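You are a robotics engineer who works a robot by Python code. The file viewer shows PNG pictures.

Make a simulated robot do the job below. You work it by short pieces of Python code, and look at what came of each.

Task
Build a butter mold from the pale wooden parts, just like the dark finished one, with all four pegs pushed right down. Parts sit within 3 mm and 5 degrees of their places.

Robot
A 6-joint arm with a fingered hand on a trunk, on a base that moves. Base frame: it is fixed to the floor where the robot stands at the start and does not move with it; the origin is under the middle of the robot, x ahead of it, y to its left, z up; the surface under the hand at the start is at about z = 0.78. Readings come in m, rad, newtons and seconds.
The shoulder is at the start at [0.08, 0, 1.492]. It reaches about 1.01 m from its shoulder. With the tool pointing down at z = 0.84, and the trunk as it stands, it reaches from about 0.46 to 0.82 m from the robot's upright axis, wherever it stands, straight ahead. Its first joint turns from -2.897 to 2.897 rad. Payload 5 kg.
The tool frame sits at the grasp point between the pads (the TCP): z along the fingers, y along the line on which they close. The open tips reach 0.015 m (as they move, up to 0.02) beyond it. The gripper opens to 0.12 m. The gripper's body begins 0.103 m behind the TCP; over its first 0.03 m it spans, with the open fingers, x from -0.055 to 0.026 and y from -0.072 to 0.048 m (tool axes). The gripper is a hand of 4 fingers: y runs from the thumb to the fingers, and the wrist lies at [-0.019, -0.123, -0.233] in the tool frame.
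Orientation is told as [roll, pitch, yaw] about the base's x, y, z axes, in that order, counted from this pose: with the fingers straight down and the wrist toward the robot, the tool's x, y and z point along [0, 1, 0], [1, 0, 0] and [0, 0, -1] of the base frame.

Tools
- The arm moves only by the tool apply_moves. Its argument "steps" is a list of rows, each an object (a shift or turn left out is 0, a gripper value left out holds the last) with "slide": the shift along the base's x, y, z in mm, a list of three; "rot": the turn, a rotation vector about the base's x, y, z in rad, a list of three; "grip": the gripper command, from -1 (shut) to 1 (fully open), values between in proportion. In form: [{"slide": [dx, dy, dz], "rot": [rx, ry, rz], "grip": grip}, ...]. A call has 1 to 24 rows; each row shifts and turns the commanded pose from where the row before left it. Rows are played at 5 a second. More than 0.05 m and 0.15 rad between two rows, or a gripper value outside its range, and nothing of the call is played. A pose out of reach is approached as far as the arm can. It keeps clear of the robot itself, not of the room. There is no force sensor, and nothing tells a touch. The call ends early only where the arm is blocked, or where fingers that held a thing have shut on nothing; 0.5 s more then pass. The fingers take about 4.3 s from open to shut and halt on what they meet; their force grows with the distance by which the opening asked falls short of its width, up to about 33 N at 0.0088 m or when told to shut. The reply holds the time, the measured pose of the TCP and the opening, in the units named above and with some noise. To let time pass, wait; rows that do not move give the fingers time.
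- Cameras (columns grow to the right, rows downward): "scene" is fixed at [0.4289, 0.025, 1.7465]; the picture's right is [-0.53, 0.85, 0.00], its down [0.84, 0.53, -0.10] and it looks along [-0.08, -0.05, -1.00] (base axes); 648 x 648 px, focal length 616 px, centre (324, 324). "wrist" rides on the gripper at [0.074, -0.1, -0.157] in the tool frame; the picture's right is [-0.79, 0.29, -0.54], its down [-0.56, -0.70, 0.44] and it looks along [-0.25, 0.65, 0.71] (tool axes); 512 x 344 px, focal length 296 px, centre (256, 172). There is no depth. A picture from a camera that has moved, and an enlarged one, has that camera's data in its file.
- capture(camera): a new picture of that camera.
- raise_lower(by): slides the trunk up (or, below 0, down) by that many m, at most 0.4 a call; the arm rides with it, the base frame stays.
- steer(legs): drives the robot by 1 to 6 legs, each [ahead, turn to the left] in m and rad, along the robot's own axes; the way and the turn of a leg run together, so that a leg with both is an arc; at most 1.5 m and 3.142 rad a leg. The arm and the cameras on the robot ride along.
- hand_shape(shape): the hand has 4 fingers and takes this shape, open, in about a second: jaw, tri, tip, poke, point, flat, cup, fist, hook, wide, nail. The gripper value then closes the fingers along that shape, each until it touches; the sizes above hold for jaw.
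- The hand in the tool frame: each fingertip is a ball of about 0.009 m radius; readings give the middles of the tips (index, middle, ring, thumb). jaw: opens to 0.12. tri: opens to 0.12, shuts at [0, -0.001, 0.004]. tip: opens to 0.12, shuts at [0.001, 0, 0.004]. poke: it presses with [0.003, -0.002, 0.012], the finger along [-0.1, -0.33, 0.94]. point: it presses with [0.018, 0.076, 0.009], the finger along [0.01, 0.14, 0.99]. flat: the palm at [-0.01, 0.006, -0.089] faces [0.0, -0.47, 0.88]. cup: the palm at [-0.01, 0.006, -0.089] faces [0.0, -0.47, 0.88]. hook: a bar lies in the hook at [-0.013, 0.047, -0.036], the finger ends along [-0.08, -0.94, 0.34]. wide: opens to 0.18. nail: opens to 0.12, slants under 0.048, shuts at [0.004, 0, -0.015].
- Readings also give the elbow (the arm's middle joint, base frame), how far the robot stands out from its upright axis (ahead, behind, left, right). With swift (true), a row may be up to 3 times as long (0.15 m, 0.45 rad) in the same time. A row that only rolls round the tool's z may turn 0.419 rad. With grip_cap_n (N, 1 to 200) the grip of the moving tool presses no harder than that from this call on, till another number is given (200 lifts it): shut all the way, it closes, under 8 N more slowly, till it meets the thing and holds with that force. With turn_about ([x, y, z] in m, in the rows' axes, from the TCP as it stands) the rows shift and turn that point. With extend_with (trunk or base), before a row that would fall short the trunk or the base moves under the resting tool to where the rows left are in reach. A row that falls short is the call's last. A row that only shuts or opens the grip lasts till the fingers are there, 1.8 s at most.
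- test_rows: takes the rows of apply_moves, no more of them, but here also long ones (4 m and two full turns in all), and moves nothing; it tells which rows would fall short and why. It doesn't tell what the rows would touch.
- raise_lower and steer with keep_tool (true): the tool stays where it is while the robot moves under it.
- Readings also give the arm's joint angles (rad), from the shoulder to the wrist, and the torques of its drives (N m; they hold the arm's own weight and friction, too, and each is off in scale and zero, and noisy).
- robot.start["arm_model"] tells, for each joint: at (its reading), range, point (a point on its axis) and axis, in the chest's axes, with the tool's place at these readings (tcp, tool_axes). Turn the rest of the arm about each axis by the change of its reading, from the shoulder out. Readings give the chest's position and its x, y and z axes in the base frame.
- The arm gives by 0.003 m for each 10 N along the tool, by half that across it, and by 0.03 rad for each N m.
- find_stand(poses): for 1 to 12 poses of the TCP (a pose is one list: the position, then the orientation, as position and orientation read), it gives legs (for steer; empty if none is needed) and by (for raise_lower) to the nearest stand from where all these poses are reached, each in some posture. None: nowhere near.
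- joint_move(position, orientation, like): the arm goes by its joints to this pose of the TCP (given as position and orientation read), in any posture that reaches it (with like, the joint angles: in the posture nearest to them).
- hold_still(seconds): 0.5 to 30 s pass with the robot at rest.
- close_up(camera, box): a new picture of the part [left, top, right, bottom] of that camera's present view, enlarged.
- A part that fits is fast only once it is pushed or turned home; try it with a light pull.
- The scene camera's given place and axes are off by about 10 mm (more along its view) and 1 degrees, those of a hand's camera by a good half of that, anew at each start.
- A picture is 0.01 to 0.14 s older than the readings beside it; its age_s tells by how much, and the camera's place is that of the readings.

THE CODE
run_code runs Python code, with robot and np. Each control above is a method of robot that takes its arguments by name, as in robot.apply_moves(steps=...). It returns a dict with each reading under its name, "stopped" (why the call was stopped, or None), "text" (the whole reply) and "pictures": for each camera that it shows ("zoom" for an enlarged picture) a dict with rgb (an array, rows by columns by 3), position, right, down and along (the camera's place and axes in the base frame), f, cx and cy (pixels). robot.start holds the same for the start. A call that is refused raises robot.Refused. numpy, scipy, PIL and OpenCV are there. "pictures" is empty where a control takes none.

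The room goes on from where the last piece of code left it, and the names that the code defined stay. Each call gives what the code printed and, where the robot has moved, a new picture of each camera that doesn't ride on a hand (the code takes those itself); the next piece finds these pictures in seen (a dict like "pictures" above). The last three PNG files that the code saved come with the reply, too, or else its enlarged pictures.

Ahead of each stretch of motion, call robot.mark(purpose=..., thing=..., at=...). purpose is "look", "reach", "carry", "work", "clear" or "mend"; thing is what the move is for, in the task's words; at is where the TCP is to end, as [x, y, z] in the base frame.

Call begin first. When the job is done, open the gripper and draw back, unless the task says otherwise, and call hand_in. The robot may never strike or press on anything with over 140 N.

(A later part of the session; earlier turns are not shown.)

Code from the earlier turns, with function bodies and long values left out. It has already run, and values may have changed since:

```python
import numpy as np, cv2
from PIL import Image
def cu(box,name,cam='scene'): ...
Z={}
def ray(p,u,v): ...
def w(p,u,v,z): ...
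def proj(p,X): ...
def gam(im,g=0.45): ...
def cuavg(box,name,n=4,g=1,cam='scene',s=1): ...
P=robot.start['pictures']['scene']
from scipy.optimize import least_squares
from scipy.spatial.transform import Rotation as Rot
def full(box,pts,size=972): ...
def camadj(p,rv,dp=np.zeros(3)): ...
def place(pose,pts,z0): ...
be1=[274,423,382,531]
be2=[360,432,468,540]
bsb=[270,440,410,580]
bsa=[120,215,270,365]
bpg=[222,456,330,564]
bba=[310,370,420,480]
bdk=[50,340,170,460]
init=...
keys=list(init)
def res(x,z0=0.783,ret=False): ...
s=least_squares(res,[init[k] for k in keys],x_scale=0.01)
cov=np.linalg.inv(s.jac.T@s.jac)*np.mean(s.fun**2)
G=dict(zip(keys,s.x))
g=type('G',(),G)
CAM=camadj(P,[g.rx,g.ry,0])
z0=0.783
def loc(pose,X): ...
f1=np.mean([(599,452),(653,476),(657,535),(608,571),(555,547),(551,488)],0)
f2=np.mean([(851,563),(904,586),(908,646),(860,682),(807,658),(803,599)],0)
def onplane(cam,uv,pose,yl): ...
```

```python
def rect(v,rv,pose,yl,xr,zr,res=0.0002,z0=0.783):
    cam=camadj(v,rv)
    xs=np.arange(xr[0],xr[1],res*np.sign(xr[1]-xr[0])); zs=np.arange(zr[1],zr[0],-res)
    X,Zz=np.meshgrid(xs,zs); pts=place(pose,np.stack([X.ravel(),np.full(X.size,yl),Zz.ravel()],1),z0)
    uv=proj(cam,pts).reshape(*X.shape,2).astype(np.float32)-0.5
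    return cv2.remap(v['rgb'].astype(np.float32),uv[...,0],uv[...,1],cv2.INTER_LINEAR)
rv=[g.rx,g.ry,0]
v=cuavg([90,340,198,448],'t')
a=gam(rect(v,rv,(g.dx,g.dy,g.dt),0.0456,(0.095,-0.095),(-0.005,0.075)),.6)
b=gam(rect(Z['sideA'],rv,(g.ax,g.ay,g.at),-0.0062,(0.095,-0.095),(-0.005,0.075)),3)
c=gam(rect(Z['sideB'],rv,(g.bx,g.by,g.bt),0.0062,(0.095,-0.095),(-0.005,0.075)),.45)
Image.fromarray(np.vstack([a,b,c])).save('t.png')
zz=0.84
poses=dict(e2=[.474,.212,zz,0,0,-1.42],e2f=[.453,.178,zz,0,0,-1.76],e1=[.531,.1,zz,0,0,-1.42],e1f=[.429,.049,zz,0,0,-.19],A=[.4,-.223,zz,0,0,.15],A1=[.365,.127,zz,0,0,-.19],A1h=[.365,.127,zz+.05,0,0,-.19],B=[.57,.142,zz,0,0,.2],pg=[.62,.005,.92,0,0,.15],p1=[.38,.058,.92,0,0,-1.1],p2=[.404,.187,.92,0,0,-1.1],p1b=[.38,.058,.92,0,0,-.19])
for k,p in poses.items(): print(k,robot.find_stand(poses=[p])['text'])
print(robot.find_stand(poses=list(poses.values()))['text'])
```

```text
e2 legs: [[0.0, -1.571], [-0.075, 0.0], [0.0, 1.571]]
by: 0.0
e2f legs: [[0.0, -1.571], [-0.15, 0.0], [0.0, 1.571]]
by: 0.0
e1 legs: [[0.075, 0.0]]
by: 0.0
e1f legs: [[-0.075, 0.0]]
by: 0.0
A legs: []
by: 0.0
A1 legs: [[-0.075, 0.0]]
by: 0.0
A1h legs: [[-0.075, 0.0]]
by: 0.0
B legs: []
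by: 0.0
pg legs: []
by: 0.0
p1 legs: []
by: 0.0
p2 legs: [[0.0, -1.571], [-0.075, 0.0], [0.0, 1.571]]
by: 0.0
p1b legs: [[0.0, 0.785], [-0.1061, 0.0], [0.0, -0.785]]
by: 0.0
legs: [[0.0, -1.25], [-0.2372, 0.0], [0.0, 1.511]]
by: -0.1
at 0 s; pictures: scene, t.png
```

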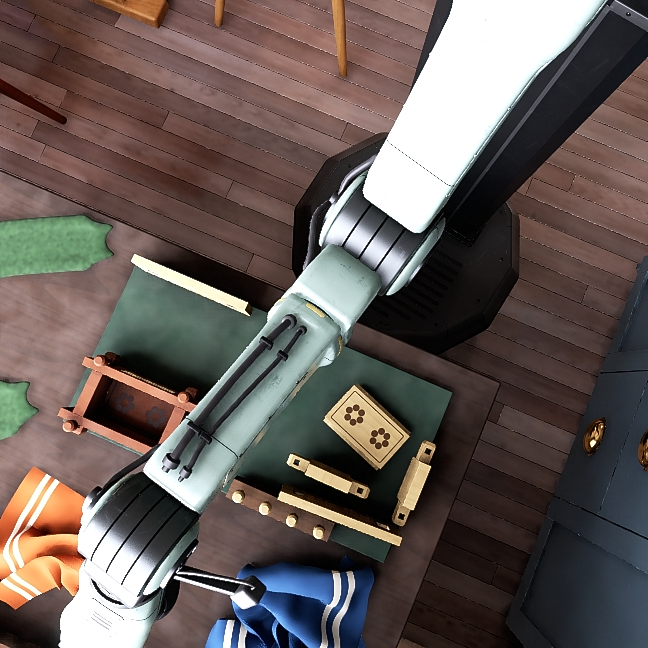

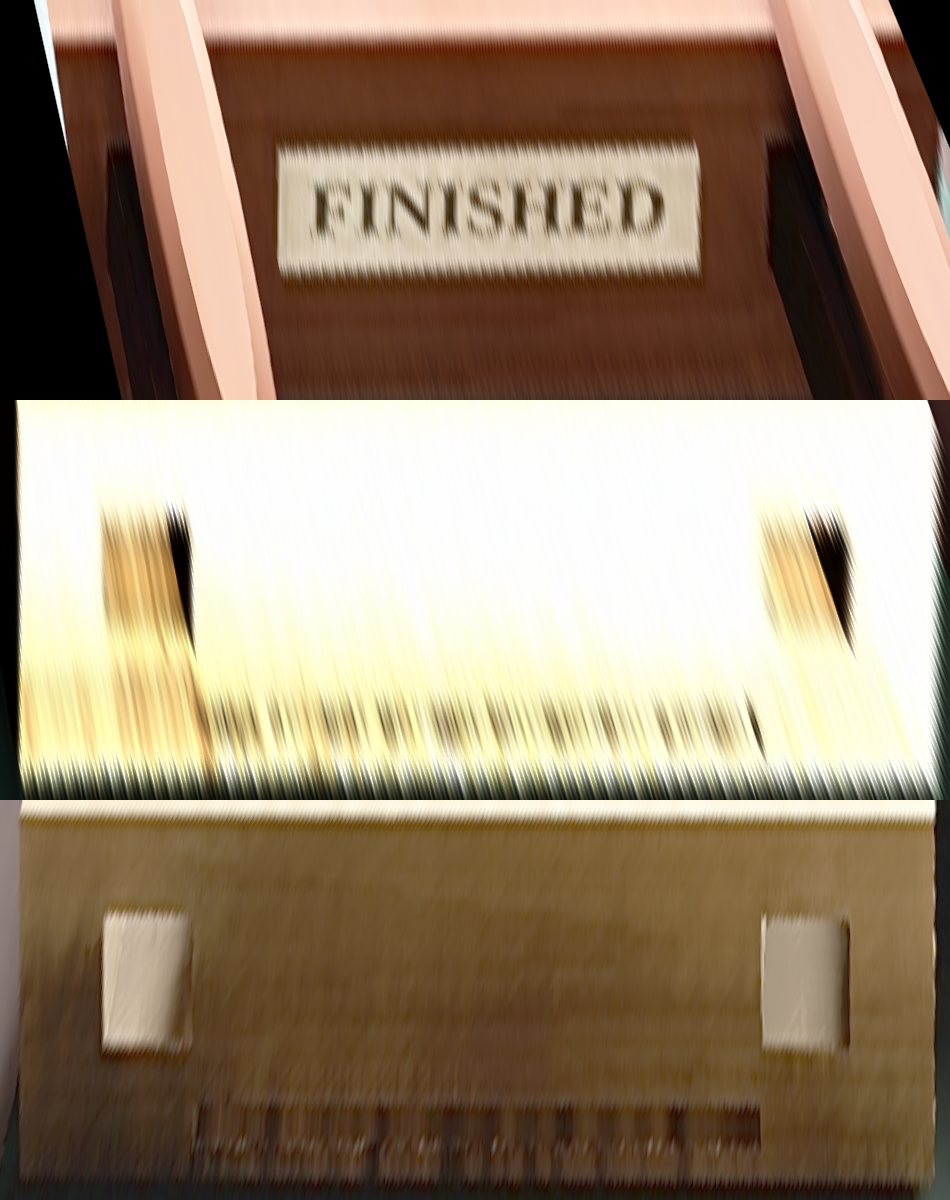

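```python
AM=robot.start['arm_model']
q0=np.array(AM['at']); rng=np.array(AM['range']); PT=np.array(AM['point']); AX=np.array(AM['axis'])
R0=np.array([[0,1,0],[1,0,0],[0,0,-1.]]).T
def Rof(o): return Rot.from_euler('xyz',o).as_matrix()@R0
def fk(q):
    R=np.eye(3);t=np.zeros(3);pts=[]
    for i in range(7):
        pts.append(R@PT[i]+t)
        if i==2: continue
        Ri=Rot.from_rotvec(AX[i]/np.linalg.norm(AX[i])*(q[i]-q0[i])).as_matrix()
        t=t+R@(PT[i]-Ri@PT[i]);R=R@Ri
    return R@np.array(AM['tcp'])+t,R@np.array(AM['tool_axes']).T,np.array(pts)
idx=[0,1,3,4,5,6]
def ik(pose,chest=(0,0,1.4924),qi=None):
    qi=q0 if qi is None else qi
    Rt=Rof(pose[3:]);pt=np.array(pose[:3])-chest
    def f(x):
        q=np.zeros(7);q[idx]=x;p,R,_=fk(q)
        return np.r_[p-pt,0.3*Rot.from_matrix(R@Rt.T).as_rotvec()]
    s=least_squares(f,np.clip(qi[idx],rng[idx,0]+1e-3,rng[idx,1]-1e-3),bounds=(rng[idx,0],rng[idx,1]))
    q=np.zeros(7);q[idx]=s.x
    return q,np.linalg.norm(s.fun),fk(q)[2]+chest
poses.update(e2b=[.474,.212,zz,0,0,1.72],e2bf=[.453,.178,zz,0,0,1.38],e1b=[.531,.1,zz,0,0,1.72],e1c=[.531,.1,zz,0,0,.15],e1cf=[.429,.049,zz,0,0,1.38],e2L=[.474,.212,zz,0,0,.15],e2Lf=[.453,.178,zz,0,0,-.19])
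for ch in [(0,0,1.4924),(-0.075,0,1.4924),(0,0,1.55),(-0.05,0,1.4)]:
    print(ch)
    for k,p in poses.items():
        q,e,pts=ik(p,np.array(ch)); print('  ',k,q[idx].round(2),round(e,4),'elbow',pts[3].round(2),'wrist',pts[5].round(2))
```

```text
(0, 0, 1.4924)
   e2 [-0.75  0.27  1.3  -0.56 -1.92  2.07] 0.0 elbow [0.19 0.1  1.11] wrist [0.44 0.33 1.07]
   e2f [-0.67  0.26  1.29 -0.46 -2.01  2.33] 0.0129 elbow [0.19 0.09 1.11] wrist [0.46 0.3  1.06]
   e1 [-0.49  0.22  1.37 -0.62 -1.79  1.83] 0.0 elbow [0.19 0.06 1.1 ] wrist [0.49 0.22 1.07]
   e1f [-0.23 -0.37  1.98 -0.29 -1.03  0.5 ] 0.0 elbow [-0.03 -0.03  1.1 ] wrist [0.3  0.05 1.07]
   A [ 0.91 -0.13  1.78  0.57 -1.34 -1.11] 0.0 elbow [0.07 0.01 1.08] wrist [ 0.28 -0.26  1.07]
   A1 [-0.68 -0.43  2.01 -0.52 -1.19  0.97] 0.0 elbow [-0.02 -0.08  1.11] wrist [0.24 0.13 1.07]
   A1h [-0.68 -0.43  2.16 -0.5  -1.32  0.9 ] 0.0 elbow [-0.02 -0.08  1.11] wrist [0.24 0.13 1.12]
   B [-0.26  0.01  1.63 -0.04 -1.    0.07] 0.0 elbow [0.12 0.01 1.09] wrist [0.45 0.1  1.07]
   pg [ 0.08  0.12  1.74  0.14 -1.23 -0.23] 0.0 elbow [ 0.17 -0.01  1.09] wrist [ 0.5  -0.03  1.15]
   p1 [-0.61 -0.24  2.12 -0.68 -1.9   1.49] 0.0 elbow [ 0.03 -0.03  1.09] wrist [0.31 0.16 1.15]
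   p2 [-0.85  0.    1.86 -0.67 -2.01  1.69] 0.0098 elbow [0.11 0.03 1.09] wrist [0.33 0.28 1.15]
   p1b [-0.34 -0.48  2.28 -0.33 -1.24  0.55] 0.0 elbow [-0.06 -0.05  1.11] wrist [0.26 0.06 1.15]
   e2b [-0.21  0.15  1.46  0.64 -1.57 -1.49] 0.0 elbow [0.18 0.02 1.1 ] wrist [0.51 0.09 1.07]
   e2bf [-0.14 -0.02  1.67  0.61 -1.44 -1.25] 0.0 elbow [0.11 0.   1.08] wrist [0.45 0.05 1.07]
   e1b [ 0.04  0.28  1.29  0.64 -1.68 -1.72] 0.0 elbow [ 0.23 -0.01  1.11] wrist [ 0.57 -0.02  1.07]
   e1c [-0.19 -0.1   1.76 -0.03 -1.01  0.04] 0.0 elbow [ 0.08 -0.    1.08] wrist [0.41 0.06 1.07]
   e1cf [ 0.22 -0.07  1.72  0.65 -1.65 -1.54] 0.0 elbow [ 0.09 -0.    1.08] wrist [ 0.42 -0.08  1.07]
   e2L [-0.56 -0.13  1.79 -0.28 -1.07  0.48] 0.0 elbow [ 0.07 -0.01  1.08] wrist [0.36 0.17 1.07]
   e2Lf [-0.63 -0.18  1.83 -0.49 -1.22  0.89] 0.0 elbow [ 0.05 -0.02  1.08] wrist [0.33 0.18 1.07]
(-0.075, 0, 1.4924)
   e2 [-0.65  0.44  1.05 -0.57 -1.79  2.03] 0.0 elbow [0.17 0.13 1.14] wrist [0.44 0.33 1.07]
   e2f [-0.59  0.44  1.04 -0.48 -1.93  2.28] 0.0 elbow [0.18 0.12 1.14] wrist [0.46 0.3  1.07]
   e1 [-0.42  0.41  1.09 -0.62 -1.68  1.83] 0.0 elbow [0.19 0.08 1.14] wrist [0.49 0.22 1.07]
   e1f [-0.18 -0.19  1.83 -0.25 -1.05  0.42] 0.0 elbow [-0.03 -0.01  1.09] wrist [0.3  0.05 1.07]
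   A [ 0.76 -0.    1.65  0.52 -1.26 -0.97] 0.0 elbow [ 0.03 -0.03  1.09] wrist [ 0.28 -0.26  1.07]
   A1 [-0.51 -0.27  1.91 -0.44 -1.15  0.78] 0.0 elbow [-0.06 -0.03  1.09] wrist [0.24 0.13 1.07]
   A1h [-0.51 -0.27  2.05 -0.42 -1.28  0.71] 0.0 elbow [-0.06 -0.03  1.09] wrist [0.24 0.13 1.12]
   B [-0.22  0.2   1.4  -0.01 -0.96  0.02] 0.0 elbow [0.12 0.03 1.1 ] wrist [0.45 0.1  1.07]
   pg [ 0.07  0.3   1.49  0.14 -1.16 -0.23] 0.0 elbow [ 0.16 -0.01  1.12] wrist [ 0.5  -0.03  1.15]
   p1 [-0.48 -0.08  1.97 -0.67 -1.83  1.39] 0.0 elbow [0.01 0.   1.08] wrist [0.31 0.16 1.15]
   p2 [-0.72  0.15  1.71 -0.68 -1.95  1.6 ] 0.0 elbow [0.08 0.06 1.1 ] wrist [0.33 0.29 1.15]
   p1b [-0.24 -0.29  2.15 -0.27 -1.28  0.43] 0.0 elbow [-0.07 -0.02  1.09] wrist [0.26 0.06 1.15]
   e2b [-0.18  0.35  1.18  0.65 -1.52 -1.57] 0.0 elbow [0.18 0.03 1.12] wrist [0.51 0.09 1.07]
   e2bf [-0.12  0.17  1.45  0.62 -1.42 -1.29] 0.0 elbow [0.11 0.01 1.1 ] wrist [0.45 0.05 1.07]
   e1b [ 0.03  0.51  0.93  0.63 -1.58 -1.79] 0.0 elbow [ 0.24 -0.01  1.16] wrist [ 0.57 -0.02  1.07]
   e1c [-0.15  0.08  1.56 -0.   -0.99  0.  ] 0.0 elbow [0.07 0.01 1.09] wrist [0.41 0.06 1.07]
   e1cf [ 0.18  0.11  1.51  0.65 -1.61 -1.53] 0.0 elbow [ 0.09 -0.01  1.09] wrist [ 0.42 -0.08  1.07]
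   e2L [-0.46  0.03  1.62 -0.22 -1.03  0.36] 0.0 elbow [0.05 0.02 1.09] wrist [0.36 0.17 1.07]
   e2Lf [-0.51 -0.02  1.67 -0.44 -1.17  0.78] 0.0 elbow [0.03 0.01 1.08] wrist [0.33 0.18 1.07]
(0, 0, 1.55)
   e2 [-0.75  0.3   1.08 -0.53 -1.76  2.17] 0.0 elbow [0.2  0.11 1.17] wrist [0.44 0.33 1.07]
   e2f [-0.68  0.3   1.09 -0.42 -1.88  2.41] 0.0 elbow [0.2  0.1  1.17] wrist [0.46 0.3  1.07]
   e1 [-0.49  0.25  1.16 -0.61 -1.64  1.93] 0.0 elbow [0.2  0.06 1.17] wrist [0.49 0.22 1.07]
   e1f [-0.23 -0.35  1.79 -0.33 -0.87  0.56] 0.0 elbow [-0.02 -0.02  1.15] wrist [0.3  0.05 1.07]
   A [ 0.91 -0.11  1.59  0.6  -1.2  -1.2 ] 0.0 elbow [0.08 0.   1.14] wrist [ 0.28 -0.26  1.07]
   A1 [-0.68 -0.4   1.83 -0.56 -1.05  1.06] 0.0 elbow [-0.02 -0.08  1.16] wrist [0.24 0.13 1.07]
   A1h [-0.68 -0.42  1.99 -0.53 -1.17  0.98] 0.0 elbow [-0.02 -0.08  1.16] wrist [0.24 0.13 1.12]
   B [-0.26  0.03  1.44 -0.05 -0.83  0.08] 0.0 elbow [0.13 0.01 1.14] wrist [0.45 0.1  1.07]
   pg [ 0.08  0.1   1.59  0.16 -1.07 -0.26] 0.0 elbow [ 0.16 -0.01  1.15] wrist [ 0.5  -0.03  1.15]
   p1 [-0.61 -0.25  1.96 -0.65 -1.76  1.6 ] 0.0 elbow [ 0.03 -0.04  1.15] wrist [0.31 0.16 1.15]
   p2 [-0.85  0.    1.71 -0.63 -1.91  1.8 ] 0.0 elbow [0.11 0.03 1.14] wrist [0.33 0.29 1.15]
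   p1b [-0.34 -0.48  2.11 -0.35 -1.08  0.61] 0.0 elbow [-0.07 -0.05  1.17] wrist [0.26 0.06 1.15]
   e2b [-0.21  0.18  1.26  0.65 -1.43 -1.6 ] 0.0 elbow [0.19 0.02 1.16] wrist [0.51 0.09 1.07]
   e2bf [-0.14 -0.    1.48  0.63 -1.3  -1.36] 0.0 elbow [0.12 0.01 1.14] wrist [0.45 0.05 1.07]
   e1b [ 0.04  0.31  1.07  0.63 -1.53 -1.83] 0.0 elbow [ 0.24 -0.01  1.17] wrist [ 0.57 -0.02  1.07]
   e1c [-0.19 -0.09  1.57 -0.03 -0.84  0.05] 0.0 elbow [0.08 0.   1.14] wrist [0.41 0.06 1.07]
   e1cf [ 0.22 -0.05  1.53  0.65 -1.52 -1.64] 0.0 elbow [ 0.1  -0.    1.14] wrist [ 0.42 -0.08  1.07]
   e2L [-0.56 -0.12  1.6  -0.31 -0.9   0.54] 0.0 elbow [ 0.07 -0.    1.14] wrist [0.36 0.17 1.07]
   e2Lf [-0.63 -0.16  1.64 -0.53 -1.07  0.98] 0.0 elbow [ 0.06 -0.02  1.14] wrist [0.33 0.18 1.07]
(-0.05, 0, 1.4)
   e2 [-0.68  0.36  1.41 -0.63 -2.01  1.88] 0.0174 elbow [0.17 0.11 1.03] wrist [0.44 0.33 1.06]
   e2f [-0.6   0.34  1.35 -0.54 -2.01  2.17] 0.0613 elbow [0.17 0.1  1.03] wrist [0.46 0.29 1.03]
   e1 [-0.44  0.34  1.47 -0.67 -1.94  1.65] 0.0 elbow [0.19 0.07 1.03] wrist [0.49 0.22 1.07]
   e1f [-0.19 -0.23  2.14 -0.23 -1.31  0.37] 0.0 elbow [-0.02 -0.01  0.99] wrist [0.3  0.05 1.07]
   A [ 0.8  -0.02  1.94  0.51 -1.52 -0.87] 0.0 elbow [ 0.05 -0.02  0.99] wrist [ 0.28 -0.26  1.07]
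   A1 [-0.56 -0.31  2.21 -0.43 -1.41  0.71] 0.0 elbow [-0.04 -0.05  1.  ] wrist [0.24 0.13 1.07]
   A1h [-0.56 -0.27  2.33 -0.42 -1.56  0.64] 0.0 elbow [-0.03 -0.04  1.  ] wrist [0.24 0.13 1.12]
   B [-0.23  0.15  1.74 -0.02 -1.24  0.03] 0.0 elbow [0.13 0.02 1.  ] wrist [0.45 0.1  1.07]
   pg [ 0.07  0.3   1.78  0.13 -1.44 -0.19] 0.0 elbow [ 0.19 -0.01  1.02] wrist [ 0.5  -0.03  1.15]
   p1 [-0.51 -0.08  2.23 -0.74 -2.01  1.23] 0.0141 elbow [0.03 0.   0.99] wrist [0.3  0.15 1.14]
   p2 [-0.74  0.09  1.97 -0.74 -2.01  1.46] 0.0443 elbow [0.09 0.05 1.  ] wrist [0.32 0.27 1.13]
   p1b [-0.27 -0.27  2.42 -0.27 -1.56  0.38] 0.0 elbow [-0.04 -0.02  1.  ] wrist [0.26 0.06 1.15]
   e2b [-0.19  0.29  1.55  0.66 -1.76 -1.37] 0.0 elbow [0.18 0.03 1.02] wrist [0.51 0.09 1.07]
   e2bf [-0.13  0.12  1.78  0.61 -1.65 -1.13] 0.0 elbow [0.12 0.01 1.  ] wrist [0.45 0.05 1.07]
   e1b [ 0.03  0.41  1.36  0.66 -1.84 -1.59] 0.0 elbow [ 0.23 -0.01  1.04] wrist [ 0.57 -0.02  1.07]
   e1c [-0.16  0.04  1.88 -0.01 -1.27  0.01] 0.0 elbow [0.08 0.01 0.99] wrist [0.41 0.06 1.07]
   e1cf [ 0.19  0.07  1.84  0.67 -1.84 -1.36] 0.0 elbow [ 0.1  -0.01  1.  ] wrist [ 0.42 -0.08  1.07]
   e2L [-0.49 -0.    1.93 -0.21 -1.31  0.33] 0.0 elbow [0.06 0.02 0.99] wrist [0.36 0.17 1.07]
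   e2Lf [-0.55 -0.05  1.98 -0.42 -1.43  0.69] 0.0 elbow [0.04 0.01 0.99] wrist [0.33 0.18 1.07]
at 0 s; pictures: none, as the robot has not moved
```

```python
p0=np.array(robot.start['position'])
def test(pose,p0=p0,y0=0):
    r=robot.test_rows(steps=[dict(slide=((np.array(pose[:3])-p0)*1000).tolist(),rot=[0,0,pose[5]-y0])])
    return r['text']
for k,p in poses.items(): print(k,':',test(p).replace('\n',' | '))
```

```text
e2 : every row is in reach | fingertips at the last pose, as now bent (base frame): [[0.492, 0.146, 0.836], [0.47, 0.142, 0.835], [0.449, 0.138, 0.84], [0.464, 0.28, 0.838]]
e2f : would fall short: row 1 (row 1: joint 5 at its end (1 is at the shoulder); short by 0.027 m and 0.122 rad; the last pose is in reach with the trunk moved by 0.05 m; with extend_with the robot looks for a place from which the rows are in reach) | fingertips at the last pose, as now bent (base frame): [[0.448, 0.11, 0.836], [0.426, 0.113, 0.835], [0.405, 0.117, 0.84], [0.466, 0.246, 0.838]]
e1 : every row is in reach | fingertips at the last pose, as now bent (base frame): [[0.549, 0.034, 0.836], [0.527, 0.03, 0.835], [0.506, 0.026, 0.84], [0.521, 0.168, 0.838]]
e1f : would fall short: row 1 (row 1: the arm would meet the robot's body; short by 0.04 m and 0.017 rad; the last pose is in reach with the trunk moved by -0.2 m; with extend_with the robot looks for a place from which the rows are in reach) | fingertips at the last pose, as now bent (base frame): [[0.497, 0.044, 0.836], [0.494, 0.022, 0.835], [0.49, 0.001, 0.84], [0.361, 0.062, 0.838]]
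A : every row is in reach | fingertips at the last pose, as now bent (base frame): [[0.466, -0.205, 0.836], [0.47, -0.227, 0.835], [0.473, -0.248, 0.84], [0.332, -0.233, 0.838]]
A1 : would fall short: row 1 (row 1: the arm would meet the robot's body; short by 0.105 m and 0.035 rad; the last pose is in reach with the trunk moved by -0.2 m; with extend_with the robot looks for a place from which the rows are in reach) | fingertips at the last pose, as now bent (base frame): [[0.433, 0.122, 0.836], [0.43, 0.1, 0.835], [0.426, 0.079, 0.84], [0.297, 0.14, 0.838]]
A1h : would fall short: row 1 (row 1: the arm would meet the robot's body; short by 0.093 m and 0.035 rad; the last pose is in reach with the trunk moved by -0.15 m; with extend_with the robot looks for a place from which the rows are in reach) | fingertips at the last pose, as now bent (base frame): [[0.433, 0.122, 0.886], [0.43, 0.1, 0.885], [0.426, 0.079, 0.89], [0.297, 0.14, 0.888]]
B : every row is in reach | fingertips at the last pose, as now bent (base frame): [[0.635, 0.163, 0.836], [0.64, 0.142, 0.835], [0.645, 0.12, 0.84], [0.502, 0.128, 0.838]]
pg : every row is in reach | fingertips at the last pose, as now bent (base frame): [[0.686, 0.023, 0.916], [0.69, 0.001, 0.915], [0.693, -0.02, 0.92], [0.552, -0.005, 0.918]]
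p1 : every row is in reach | fingertips at the last pose, as now bent (base frame): [[0.418, 0.001, 0.916], [0.399, -0.01, 0.915], [0.379, -0.02, 0.92], [0.349, 0.119, 0.918]]
p2 : would fall short: row 1 (row 1: joint 5 at its end (1 is at the shoulder); short by 0.012 m and 0.035 rad; the last pose is in reach with the trunk moved by 0.05 m; with extend_with the robot looks for a place from which the rows are in reach) | fingertips at the last pose, as now bent (base frame): [[0.442, 0.13, 0.916], [0.423, 0.119, 0.915], [0.403, 0.109, 0.92], [0.373, 0.248, 0.918]]
p1b : would fall short: row 1 (row 1: the arm would meet the robot's body; short by 0.078 m and 0.035 rad; no clear posture reaches the last pose from here; it does with the base -0.1 m ahead and 0.0 to the left; it does with the tool turned by [0.105, 0.506, 0.0] rad about the base axes; with extend_with the robot looks for a place from which the rows are in reach) | fingertips at the last pose, as now bent (base frame): [[0.448, 0.053, 0.916], [0.445, 0.031, 0.915], [0.441, 0.01, 0.92], [0.312, 0.071, 0.918]]
e2b : every row is in reach | fingertips at the last pose, as now bent (base frame): [[0.456, 0.278, 0.836], [0.477, 0.282, 0.835], [0.499, 0.286, 0.84], [0.484, 0.144, 0.838]]
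e2bf : every row is in reach | fingertips at the last pose, as now bent (base frame): [[0.458, 0.246, 0.836], [0.48, 0.243, 0.835], [0.501, 0.239, 0.84], [0.44, 0.11, 0.838]]
e1b : every row is in reach | fingertips at the last pose, as now bent (base frame): [[0.513, 0.166, 0.836], [0.534, 0.17, 0.835], [0.556, 0.174, 0.84], [0.541, 0.032, 0.838]]
e1c : every row is in reach | fingertips at the last pose, as now bent (base frame): [[0.597, 0.118, 0.836], [0.601, 0.096, 0.835], [0.604, 0.075, 0.84], [0.463, 0.09, 0.838]]
e1cf : every row is in reach | fingertips at the last pose, as now bent (base frame): [[0.434, 0.117, 0.836], [0.456, 0.114, 0.835], [0.477, 0.11, 0.84], [0.416, -0.019, 0.838]]
e2L : every row is in reach | fingertips at the last pose, as now bent (base frame): [[0.54, 0.23, 0.836], [0.544, 0.208, 0.835], [0.547, 0.187, 0.84], [0.406, 0.202, 0.838]]
e2Lf : every row is in reach | fingertips at the last pose, as now bent (base frame): [[0.521, 0.173, 0.836], [0.518, 0.151, 0.835], [0.514, 0.13, 0.84], [0.385, 0.191, 0.838]]
at 0 s; pictures: scene
```

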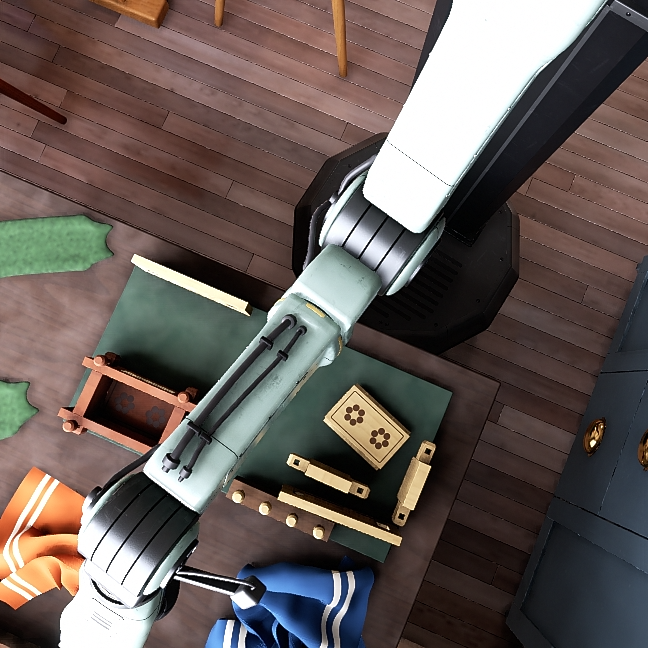

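```python
poses.update(e2h=[.474,.212,.91,0,0,-1.42],e2fh=[.453,.178,.885,0,0,-1.76],p3=[.477,.04,.92,0,0,-1.1],p4=[.503,.168,.92,0,0,-1.1],p1c=[.38,.058,.92,0,0,-.6])
for sh in (0.11,0.13):
    print(sh)
    for k,p in poses.items():
        p=list(p);p[0]+=sh;t=test(p)
        if 'every' not in t: print(k,':',t.split('\n')[0][:150])
```

```text
0.11
0.13
at 0 s; pictures: scene
```

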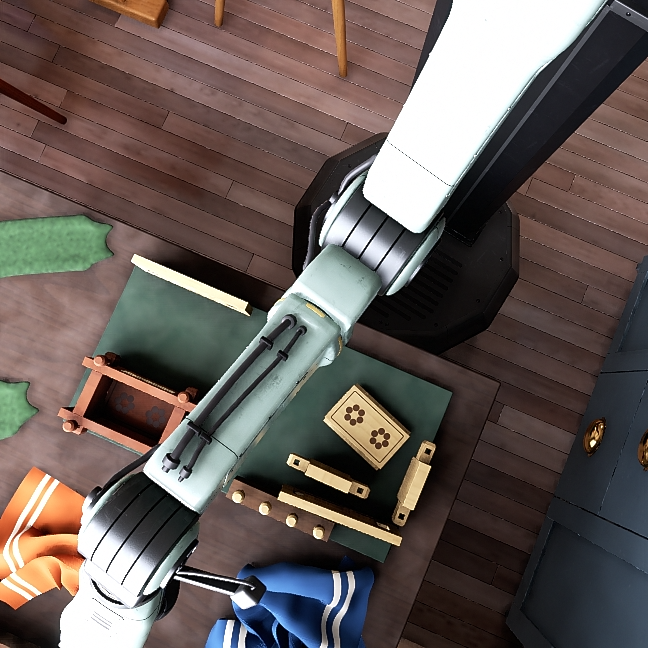

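```python
LOG=[]
def st(r,pr=True):
    global last
    last=r; LOG.append(r)
    if pr: print('t',r['t'],'pos',r['position'],'ori',r['orientation'],'open',r['opening'],'stop',r['stopped'],'\n tips',r['fingertips'],'\n tq',r['joint torques'])
    return r
robot.mark(purpose='reach',thing='end piece of the butter mold',at=[0.474,0.212,0.845])
r=st(robot.steer(legs=[[-0.125,0]])); print(r['text'])
r=st(robot.hand_shape(shape='tri'))
W=[]
def wcap(name=None,n=4,s=2,gm=0.7):
    vs=[robot.capture(camera='wrist')['pictures']['wrist'] for i in range(n)]
    v=dict(vs[0]); v['rgb']=np.mean([x['rgb'].astype(float) for x in vs],0)
    for k in('position','right','down','along'): v[k]=np.mean([x[k] for x in vs],0)
    v['r']=last; W.append(v)
    if name: Image.fromarray(cv2.resize(gam(v['rgb'],gm),None,fx=s,fy=s,interpolation=cv2.INTER_CUBIC)).save(name+'.png')
    return v
v=wcap('w')
print([robot.capture(camera='wrist')['pictures']['wrist']['position'] for i in range(3)])
print(robot.capture(camera='wrist')['text'])
```

```text
t 1.5 pos [0.5899, -0.0196, 1.0062] ori [0.001, 0.002, 0.003] open 0.1196 stop None 
 tips [[0.0082, 0.0674, 0.0036], [-0.0134, 0.0693, 0.0056], [-0.0363, 0.0697, -0.0008], [0.0001, -0.0703, 0.0018]] 
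 tq [1.6, 21.37, -0.76, 8.0, 0.07, 0.83, -0.15]
t: 1.5
position: [0.5899, -0.0196, 1.0062]
orientation: [0.001, 0.002, 0.003]
opening: 0.1196
shape: jaw
fingertips: [[0.0082, 0.0674, 0.0036], [-0.0134, 0.0693, 0.0056], [-0.0363, 0.0697, -0.0008], [0.0001, -0.0703, 0.0018]]
joint angles: [0.079, 0.386, 0.0, 1.628, 0.047, -1.37, -0.072]
joint torques: [1.6, 21.37, -0.76, 8.0, 0.07, 0.83, -0.15]
elbow: [0.144, -0.0146, 1.1285]
trunk travel left (down, up): [-0.772, 0.068]
robot x, y, heading: [-0.1254, 0.0, 0.003]
stands out: [0.808, 0.296, 0.338, 0.338]
chest position: [-0.1225, -0.0, 1.4918]
chest axes: [[1.0, 0.0017, -0.0023], [-0.0017, 1.0, 0.0], [0.0023, 0.0, 1.0]]
t 2.4 pos [0.5898, -0.0194, 1.0073] ori [0.001, 0.0, 0.003] open 0.1185 stop None 
 tips [[0.0108, 0.0685, 0.0043], [-0.0115, 0.069, 0.005], [-0.0336, -0.0084, -0.0623], [0.0001, -0.0703, 0.0018]] 
 tq [1.45, 20.91, -0.4, 7.52, 0.08, 0.94, -0.1]
[array([0.4888, 0.0541, 1.1642]), array([0.4888, 0.0541, 1.1642]), array([0.4888, 0.0541, 1.1642])]
taken
at 2 s; pictures: scene, w.png
```

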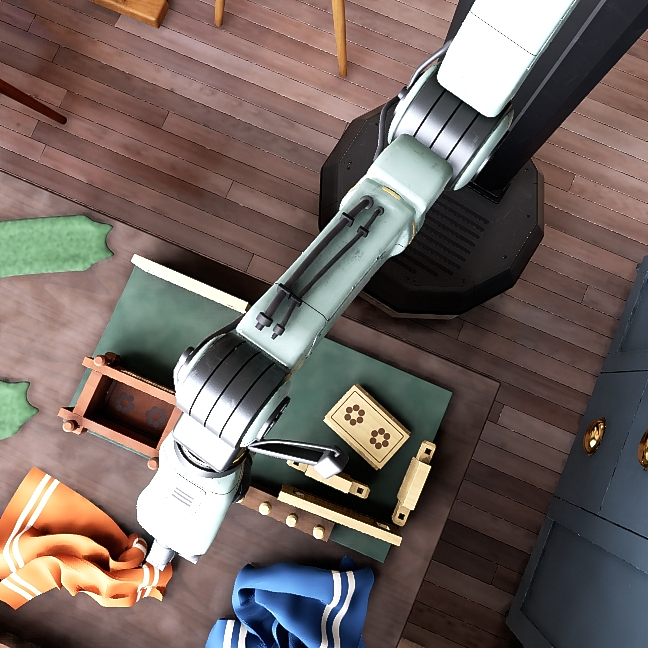

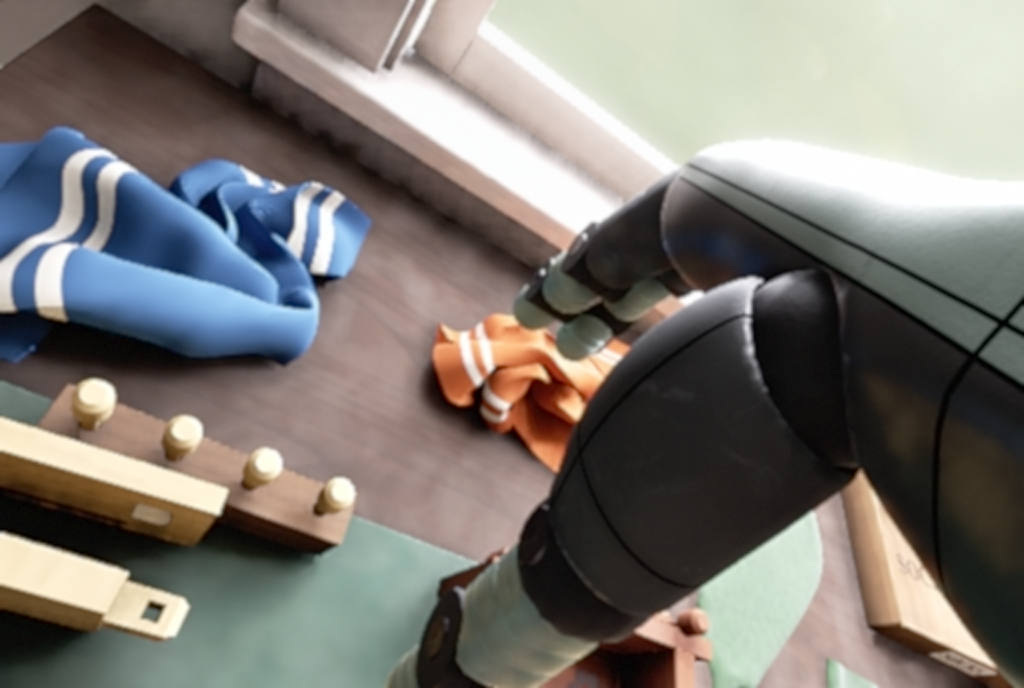

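```python
def wz(box,name=None,n=3,gm=0.7,s=1.5):
    vs=[robot.close_up(camera='wrist',box=box)['pictures']['zoom'] for i in range(n)]
    v=dict(vs[0]); v['rgb']=np.mean([x['rgb'].astype(float) for x in vs],0); v['r']=last; v['box']=box
    if name: Image.fromarray(cv2.resize(gam(v['rgb'],gm),None,fx=s,fy=s,interpolation=cv2.INTER_CUBIC)).save(name+'.png')
    return v
V0=wz([0,164,180,344],'w',s=2)
print(V0['rgb'].shape,V0['f'],V0['cx'],V0['cy'],V0['position'])
V0b=wz([20,180,110,240],'w2',s=2)
print(V0b['rgb'].shape,V0b['f'],V0b['cx'],V0b['cy'])
```

```text
(344, 512, 3) 565.7 489.2 15.3 [0.4888 0.0541 1.1642]
(344, 512, 3) 1684.0 1342.6 -44.2
at 2 s; pictures: w.png, w2.png
```

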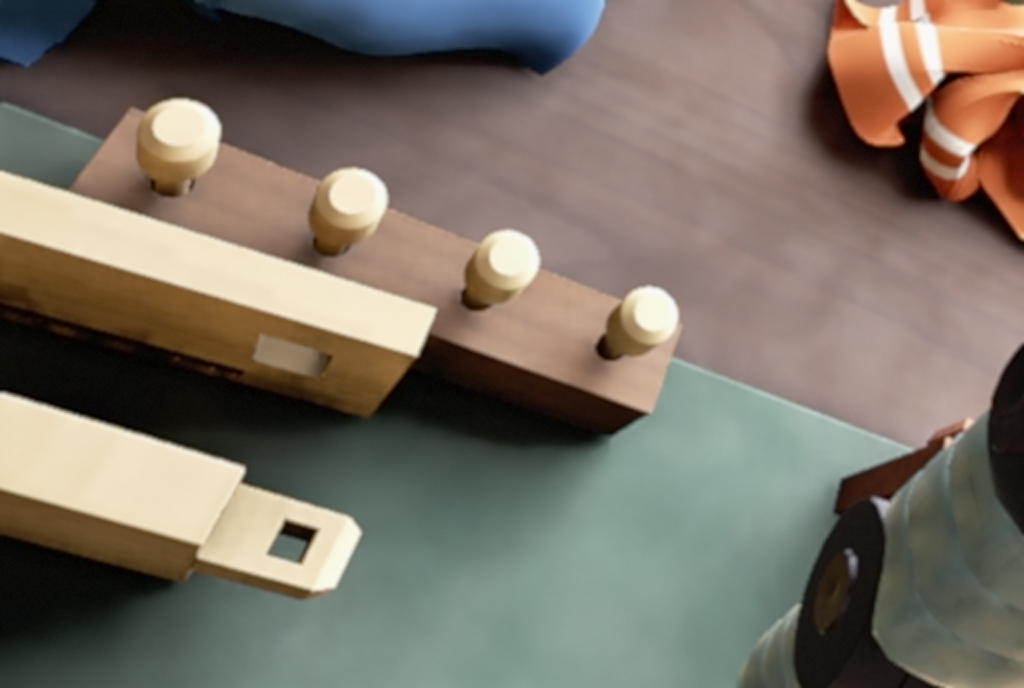

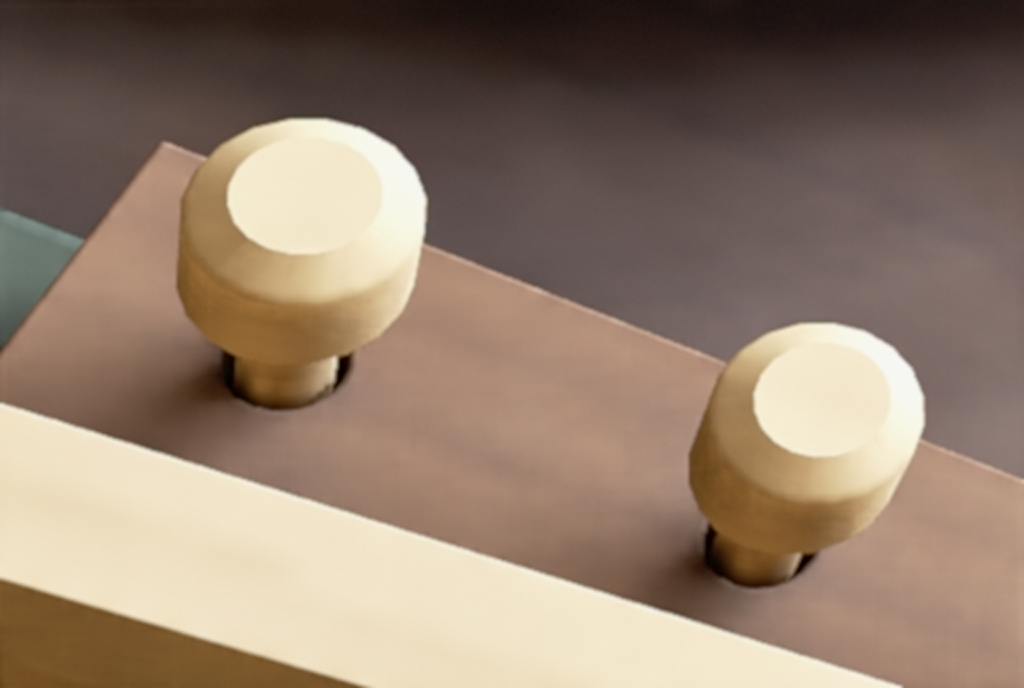

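```python
src='''
import numpy as np, cv2
from PIL import Image
from scipy.optimize import least_squares
from scipy.spatial.transform import Rotation as Rot
from scipy.ndimage import map_coordinates, gaussian_filter
D=dict(Lb=.0332,T=.0082,H=.0712,Ht=.0505,Hb=.027,Tt=.0083,Lh=.0502,hs=.0041,Lc=.0593,Lt=.0638,cy=.0018,cz=.004,
 Ls=.0914,Ts=.0062,Hs=.0712,m0=.0571,m1=.0746,mz0=.0262,mz1=.051,pL=.057,pW=.033,pH=.018,pW2=.0383,pH2=.012,pL2=.0553,rkL=.0807,rkW=.0142,rkH=.0379,
 r0=.0054,r1=.0084,h1=.005,h2=.014,h3=.018,rs=.0036,pl=.07)
def box8(x0,x1,y0,y1,z0,z1): return np.array([(x,y,z) for x in(x0,x1) for y in(y0,y1) for z in(z0,z1)],float)
BE=[(0,1),(2,3),(4,5),(6,7),(0,2),(1,3),(4,6),(5,7),(0,4),(1,5),(2,6),(3,7)]
BF=[(0,1,3,2),(4,5,7,6),(0,1,5,4),(2,3,7,6),(0,2,6,4),(1,3,7,5)]
def bedges(b,sel=range(12)): return [(b[BE[i][0]],b[BE[i][1]]) for i in sel]
def btris(b): return [t for f in BF for t in (b[[f[0],f[1],f[2]]],b[[f[0],f[2],f[3]]])]
def circ(r,z,n=24):
    a=np.arange(n+1)*2*np.pi/n; p=np.stack([r*np.cos(a),r*np.sin(a),np.full(n+1,z)],1); return [(p[i],p[i+1]) for i in range(n)]
def model(kind,D,solid=False):
    g=type('G',(),D);E=[];S=[]
    if kind=='end':
        b=box8(-g.Lb,g.Lb,-g.T,g.T,0,g.H);E+=bedges(b,range(4,12));S+=[b]
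        for s in(1,-1):
            m=np.array([s,1,1])
            for y in(-g.T,g.T): E+=[((s*g.Lb,y,0),(s*g.Lb,y,g.Hb)),((s*g.Lb,y,g.Ht),(s*g.Lb,y,g.H))]
            t=box8(g.Lb,g.Lc,-g.Tt,g.Tt,g.Hb,g.Ht)*m;E+=bedges(t,[2,3,5,6,7,8,9,10,11])
            h=box8(g.Lh-g.hs,g.Lh+g.hs,-g.hs,g.hs,g.Hb,g.Ht)*m;E+=bedges(h,[5,7,9,11])
            c=box8(g.Lc,g.Lt,-g.Tt,g.Tt,g.Hb,g.Ht);c[4:]=box8(g.Lc,g.Lt,-g.Tt+g.cy,g.Tt-g.cy,g.Hb+g.cz,g.Ht-g.cz)[4:];c=c*m;E+=bedges(c,[2,3,6,7,8,9,10,11])
            if solid: S+=[c]+[x*m for x in(box8(g.Lb,g.Lh-g.hs,-g.Tt,g.Tt,g.Hb,g.Ht),box8(g.Lh+g.hs,g.Lc,-g.Tt,g.Tt,g.Hb,g.Ht),box8(g.Lb,g.Lc,g.hs,g.Tt,g.Hb,g.Ht),box8(g.Lb,g.Lc,-g.Tt,-g.hs,g.Hb,g.Ht))]
    if kind=='side':
        E+=bedges(box8(-g.Ls,g.Ls,-g.Ts,g.Ts,0,g.Hs))
        S+=[box8(-g.m0,g.m0,-g.Ts,g.Ts,0,g.Hs),box8(-g.Ls,g.Ls,-g.Ts,g.Ts,0,g.mz0),box8(-g.Ls,g.Ls,-g.Ts,g.Ts,g.mz1,g.Hs)]
        for s in(1,-1):
            m=np.array([s,1,1]);E+=bedges(box8(g.m0,g.m1,-g.Ts,g.Ts,g.mz0,g.mz1)*m,[0,1,2,3,8,9,10,11]);S+=[box8(g.m1,g.Ls,-g.Ts,g.Ts,0,g.Hs)*m]
    if kind=='base':
        b=box8(-g.pL,g.pL,-g.pW,g.pW,0,g.pH);E+=bedges(b);t=box8(-g.pL2,g.pL2,-g.pW2,g.pW2,.008,g.pH2);E+=bedges(t,[9,11]);S+=[b,t]
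    if kind=='rack':
        b=box8(-g.rkL,g.rkL,-g.rkW,g.rkW,0,g.rkH);E+=bedges(b);S+=[b]
    if kind=='peg':
        E+=circ(g.r0,0);S+=[box8(-g.r1,g.r1,-g.r1,g.r1,-g.h3,-0.0005)]
    if solid: return np.array([t for b in S for t in btris(b)])
    return np.array(E,float)
def M(p):
    T=np.eye(4);T[:3,:3]=Rot.from_euler('xyz',p[3:6]).as_matrix();T[:3,3]=p[:3];return T
def unM(T): return np.r_[T[:3,3],Rot.from_matrix(T[:3,:3]).as_euler('xyz')]
def tf(T,X): return X@T[:3,:3].T+T[:3,3]
def camT(v):
    R=np.stack([v['right'],v['down'],v['along']],1);U,_,Vt=np.linalg.svd(R);T=np.eye(4);T[:3,:3]=U@Vt;T[:3,3]=v['position'];return T
def pj(v,Tc,X):
    Y=(X-Tc[:3,3])@Tc[:3,:3];return np.stack([v['cx']+v['f']*Y[...,0]/Y[...,2],v['cy']+v['f']*Y[...,1]/Y[...,2]],-1)
def visible(o,X,tr):
    if len(X)==0: return np.zeros(0,bool)
    d=X-o;L=np.linalg.norm(d,axis=1);d=d/L[:,None]
    e1=tr[:,1]-tr[:,0];e2=tr[:,2]-tr[:,0];s=o-tr[:,0];n=np.cross(e1,e2)
    a=-(d@n.T);a[np.abs(a)<1e-14]=1e-14
    u=(d@np.cross(e2,s).T)/a;vv=(d@np.cross(s,e1).T)/a;t=(s*n).sum(1)[None]/a
    return ~((u>=0)&(vv>=0)&(u+vv<=1)&(t>0)&(t<L[:,None]-0.0006)).any(1)
def samples(parts,names,Tc,D,step=0.002):
    tr=np.concatenate([tf(M(p),model(k,D,True)) for k,p in parts.values()]);out={}
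    for n in names:
        k,p=parts[n];E=model(k,D);ei=[];ts=[]
        for i,e in enumerate(E):
            m=max(1,int(np.linalg.norm(e[1]-e[0])/step));ei+=[i]*m;ts+=list((np.arange(m)+.5)/m)
        ei=np.array(ei);ts=np.array(ts);X=tf(M(p),E[ei,0]+(E[ei,1]-E[ei,0])*ts[:,None])
        ok=visible(Tc[:3,3],X,tr)&(((X-Tc[:3,3])@Tc[:3,2])>0.03);out[n]=(ei[ok],ts[ok])
    return out
def prep(v):
    if 'g' not in v: v['g']=gaussian_filter(255*(np.asarray(v['rgb'],np.float32)/255.)**0.6,(0.7,0.7,0))
    return v['g']
def search(v,uv,tg,R,thr=2.5):
    g=prep(v);n=np.stack([-tg[:,1],tg[:,0]],1);s=np.arange(-R-1,R+1.01,0.5);pr=0
    for a in(-2,-1,0,1,2):
        q=uv[:,None]+n[:,None]*s[None,:,None]+a*tg[:,None]-0.5
        pr=pr+np.stack([map_coordinates(g[...,c],[q[...,1],q[...,0]],order=1,mode='nearest') for c in range(3)],-1)/5
    gr=np.linalg.norm(pr[:,2:]-pr[:,:-2],axis=2);s=s[1:-1]
    pk=(gr[:,1:-1]>=gr[:,:-2])&(gr[:,1:-1]>=gr[:,2:])
    sc=np.where(pk,np.sqrt(gr[:,1:-1])*np.exp(-.5*(s[1:-1]/R)**2),0);j=sc.argmax(1)+1;i=np.arange(len(j))
    a,b,c=gr[i,j-1],gr[i,j],gr[i,j+1];off=np.clip(0.5*(a-c)/(a-2*b+c-1e-9),-1,1)*0.5
    return uv+n*(s[j]+off)[:,None],n,(b>thr)&(sc.max(1)>0),b
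def match(views,Tc,parts,names,D,Rmm,step=0.002,mask=None):
    S=samples(parts,names,Tc,D,step);out=[]
    for n in names:
        ei,ts=S[n];k,p=parts[n];E=model(k,D)
        if len(ei)==0: continue
        A=E[ei,0]+(E[ei,1]-E[ei,0])*ts[:,None];dd=E[ei,1]-E[ei,0];dd/=np.linalg.norm(dd,axis=1)[:,None]
        X=tf(M(p),A);X2=tf(M(p),A+dd*1e-4);dep=np.mean((X-Tc[:3,3])@Tc[:3,2])
        free=np.ones(len(X),bool) if mask is None else mask(Tc[:3,3],X)
        for v in views:
            ppm=v['f']/dep/1000;uv=pj(v,Tc,X);tg=pj(v,Tc,X2)-uv;l=np.linalg.norm(tg,axis=1);tg/=l[:,None]+1e-12
            h,wd=v['rgb'].shape[:2];ok=free&(uv[:,0]>4)&(uv[:,0]<wd-4)&(uv[:,1]>4)&(uv[:,1]<h-4)
            if ok.sum()==0: continue
            q,nn,good,b=search(v,uv[ok],tg[ok],max(2.,round(Rmm*ppm)))
            wt=np.sqrt(np.clip(l[ok]/(0.1*ppm),0,1))*np.clip(b/15,0.25,1)
            if good.sum(): out.append(dict(v=v,n=n,ei=ei[ok][good],ts=ts[ok][good],q=q[good],nn=nn[good],w=wt[good]/ppm,wt=wt[good]))
    return out
def resid(ms,Tc,parts,D):
    Es={};out=[]
    for m in ms:
        k,p=parts[m['n']]
        if k not in Es: Es[k]=model(k,D)
        E=Es[k];A=E[m['ei'],0]+(E[m['ei'],1]-E[m['ei'],0])*m['ts'][:,None]
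        out.append(((pj(m['v'],Tc,tf(M(p),A))-m['q'])*m['nn']).sum(1)*m['w'])
    return np.concatenate(out) if out else np.zeros(0)
def draw(v,Tc,parts,D,name,s=2,gm=0.7,names=None,mask=None):
    im=cv2.resize((255*(v['rgb']/255.)**gm).astype(np.uint8),None,fx=s,fy=s,interpolation=cv2.INTER_CUBIC)
    S=samples(parts,names or list(parts),Tc,D,0.0015)
    for n,(ei,ts) in S.items():
        k,p=parts[n];E=model(k,D);X=tf(M(p),E[ei,0]+(E[ei,1]-E[ei,0])*ts[:,None])
        if mask is not None and len(X): X=X[mask(Tc[:3,3],X)]
        for u in pj(v,Tc,X)*s:
            if abs(u).max()<5000: cv2.circle(im,(int(u[0]),int(u[1])),1,(255,0,0),-1)
    if name: Image.fromarray(im).save(name+'.png')
    return im
'''
open('trk.py','w').write(src); exec(src)
z0=0.783
parts=dict(e1=('end',np.array([g.e1x,g.e1y,z0,0,0,g.e1t])),e2=('end',np.array([g.e2x,g.e2y,z0,0,0,g.e2t])),A=('side',np.array([g.ax,g.ay,z0,0,0,g.at])),B=('side',np.array([g.bx,g.by,z0,0,0,g.bt])),base=('base',np.array([.4411,.1134,z0,0,0,g.pt])),rack=('rack',np.array([g.rkx,g.rky,z0,0,0,g.rkt])))
for i,a in enumerate((-.0623,-.0208,.0208,.0623)): parts['p%d'%(i+1)]=('peg',np.r_[place((g.rkx,g.rky,g.rkt),[(a,0,.0745)],z0)[0],0,0,0])
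TS=camT(CAM)
def wtiles(boxes=None,n=2):
    if boxes is None: boxes=[[x,y,x+171,y+115] for x in(0,170,341) for y in(0,114,229)]
    return [wz(b,n=n) for b in boxes]
STOPS=[dict(r=last,views=wtiles([[0,170,128,256],[0,256,128,342],[110,200,238,286]]),full=W[-1])]
draw(V0,camT(V0),parts,D,'w')
draw(Z['e2'],TS,parts,D,'w2',s=1.5)
```

```text
at 2 s; pictures: w.png, w2.png
```

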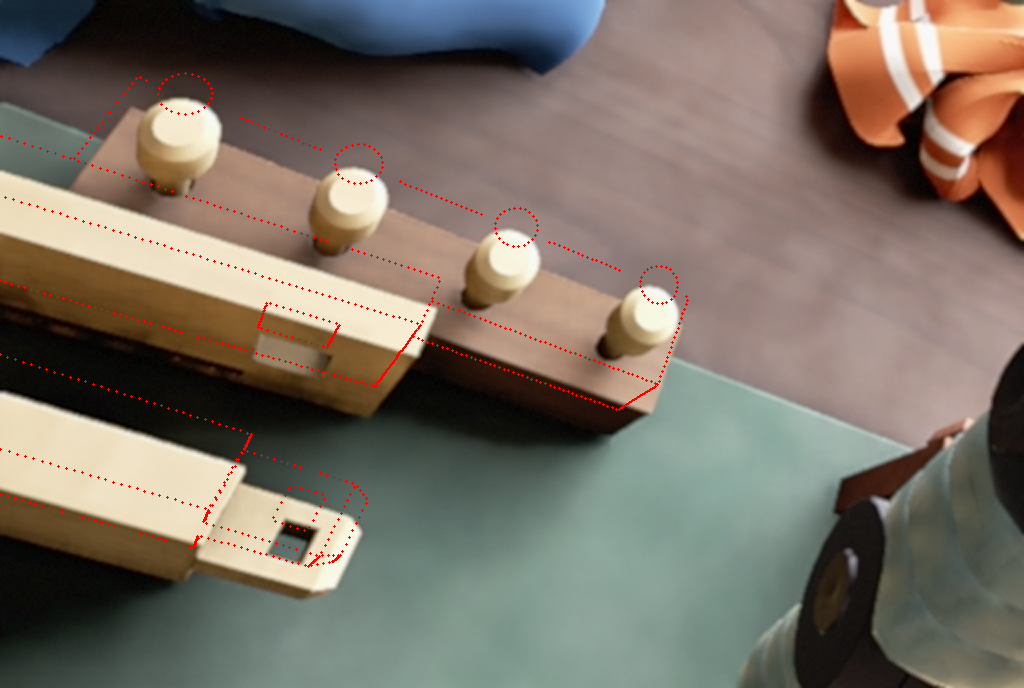

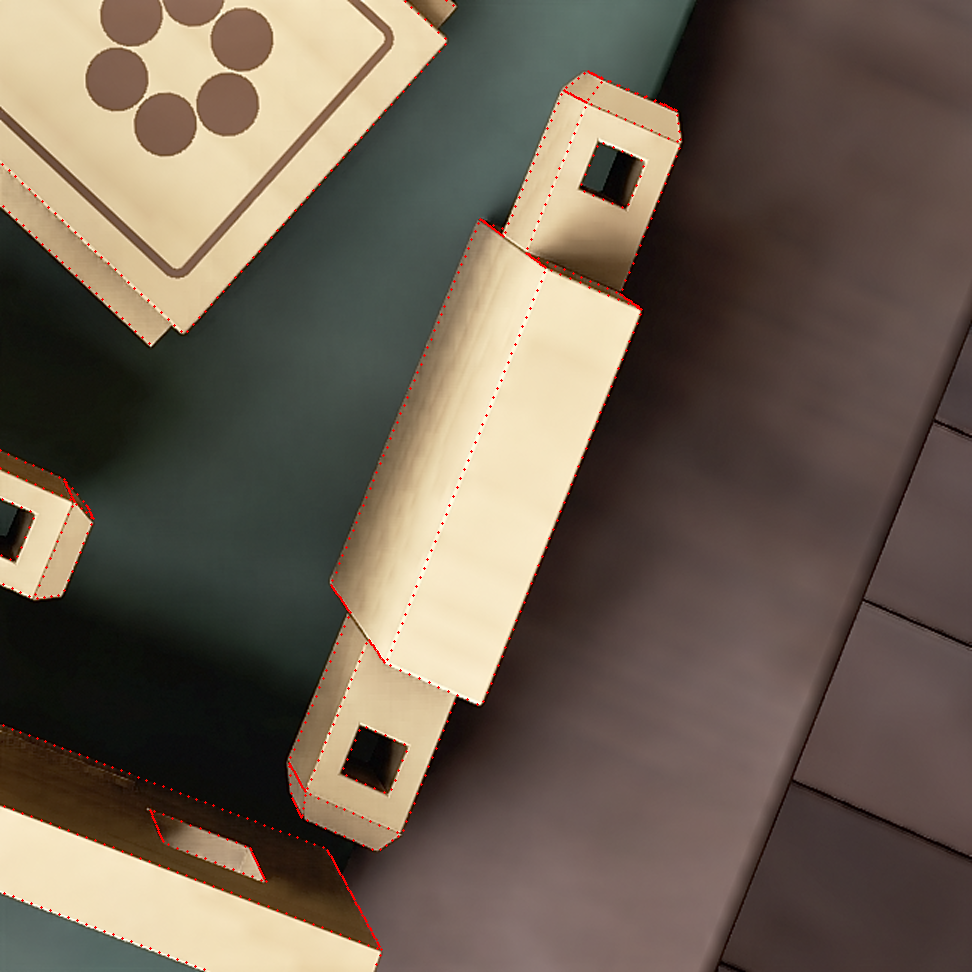

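```python
cmdp=np.array([0.5897,-0.0196,1.007]); cmdR=Rot.from_euler('xyz',[0.001,0.001,0.003]); cmdg=1.0
def gr(mm): return float(np.clip(2*mm/120-1,-1,1))
def rows_for(wps,v=0.03,wv=0.12,ease=True):
    # wps: (pos, rpy or None, grip or None[, speed])
    rows=[];p=cmdp.copy();R=cmdR;g_=cmdg
    for wp in wps:
        pt=np.array(wp[0],float) if wp[0] is not None else p
        Rt=R if wp[1] is None else (wp[1] if isinstance(wp[1],Rot) else Rot.from_euler('xyz',wp[1])); gt=g_ if wp[2] is None else wp[2]
        vv=wp[3] if len(wp)>3 else v
        rv=(Rt*R.inv()).as_rotvec(); n=int(max(1,np.ceil(np.linalg.norm(pt-p)/vv-1e-6),np.ceil(np.linalg.norm(rv)/wv)))
        for i in range(n):
            row=dict(slide=((pt-p)/n*1000).tolist(),rot=(rv/n).tolist())
            if wp[2] is not None: row['grip']=float(g_+(gt-g_)*(i+1)/n)
            rows.append(row)
        p,R,g_=pt,Rt,gt
    return rows,p,R,g_
def go(wps,v=0.03,wv=0.12,pr=True,**kw):
    global cmdp,cmdR,cmdg
    rows,p,R,g_=rows_for(wps,v,wv)
    assert len(rows)<=24,len(rows)
    t=robot.test_rows(steps=rows)['text']
    assert 'every row is in reach' in t,t
    r=robot.apply_moves(steps=rows,**kw); cmdp,cmdR,cmdg=p,R,g_
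    r['cmd']=np.r_[p,R.as_euler('xyz')]; r.pop('pictures',None); st(r,pr)
    print(' meas-cmd mm',((np.array(r['position'])-p)*1000).round(1),'mrad',((np.array(r['orientation'])-R.as_euler('xyz'))*1000).round(0))
    return r
go([((0.53,0.11,0.97),(0,0,-0.65),gr(80))],v=0.025)
STOPS.append(dict(r=last,views=wtiles(),full=wcap('w')))
print(last['text'])
```

```text
t 4.1 pos [0.5291, 0.1106, 0.9708] ori [-0.004, -0.005, -0.657] open 0.0811 stop None 
 tips [[0.0111, 0.051, 0.0049], [-0.0125, 0.0497, 0.0037], [-0.0328, -0.0078, -0.0668], [-0.0003, -0.05, 0.0041]] 
 tq [1.39, 19.21, -0.32, 7.51, -1.14, 0.4, -0.05]
 meas-cmd mm [-0.9  0.6  0.8] mrad [-4. -5. -7.]
t: 4.1
position: [0.5291, 0.1106, 0.9708]
orientation: [-0.004, -0.005, -0.657]
opening: 0.0811
shape: tri
fingertips: [[0.0111, 0.051, 0.0049], [-0.0125, 0.0497, 0.0037], [-0.0328, -0.0078, -0.0668], [-0.0003, -0.05, 0.0041]]
joint angles: [-0.349, 0.319, 0.0, 1.616, -0.539, -1.555, 0.908]
joint torques: [1.39, 19.21, -0.32, 7.51, -1.14, 0.4, -0.05]
elbow: [0.1066, 0.0585, 1.1215]
joints allow a turn about the tool's z of: [1.047, -3.142]
trunk travel left (down, up): [-0.772, 0.068]
robot x, y, heading: [-0.1254, 0.0, 0.003]
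stands out: [0.727, 0.296, 0.338, 0.338]
chest position: [-0.1261, 0.0001, 1.4929]
chest axes: [[1.0, 0.0016, -0.0002], [-0.0016, 1.0, -0.0007], [0.0002, 0.0007, 1.0]]
at 4 s; pictures: scene, w.png
```

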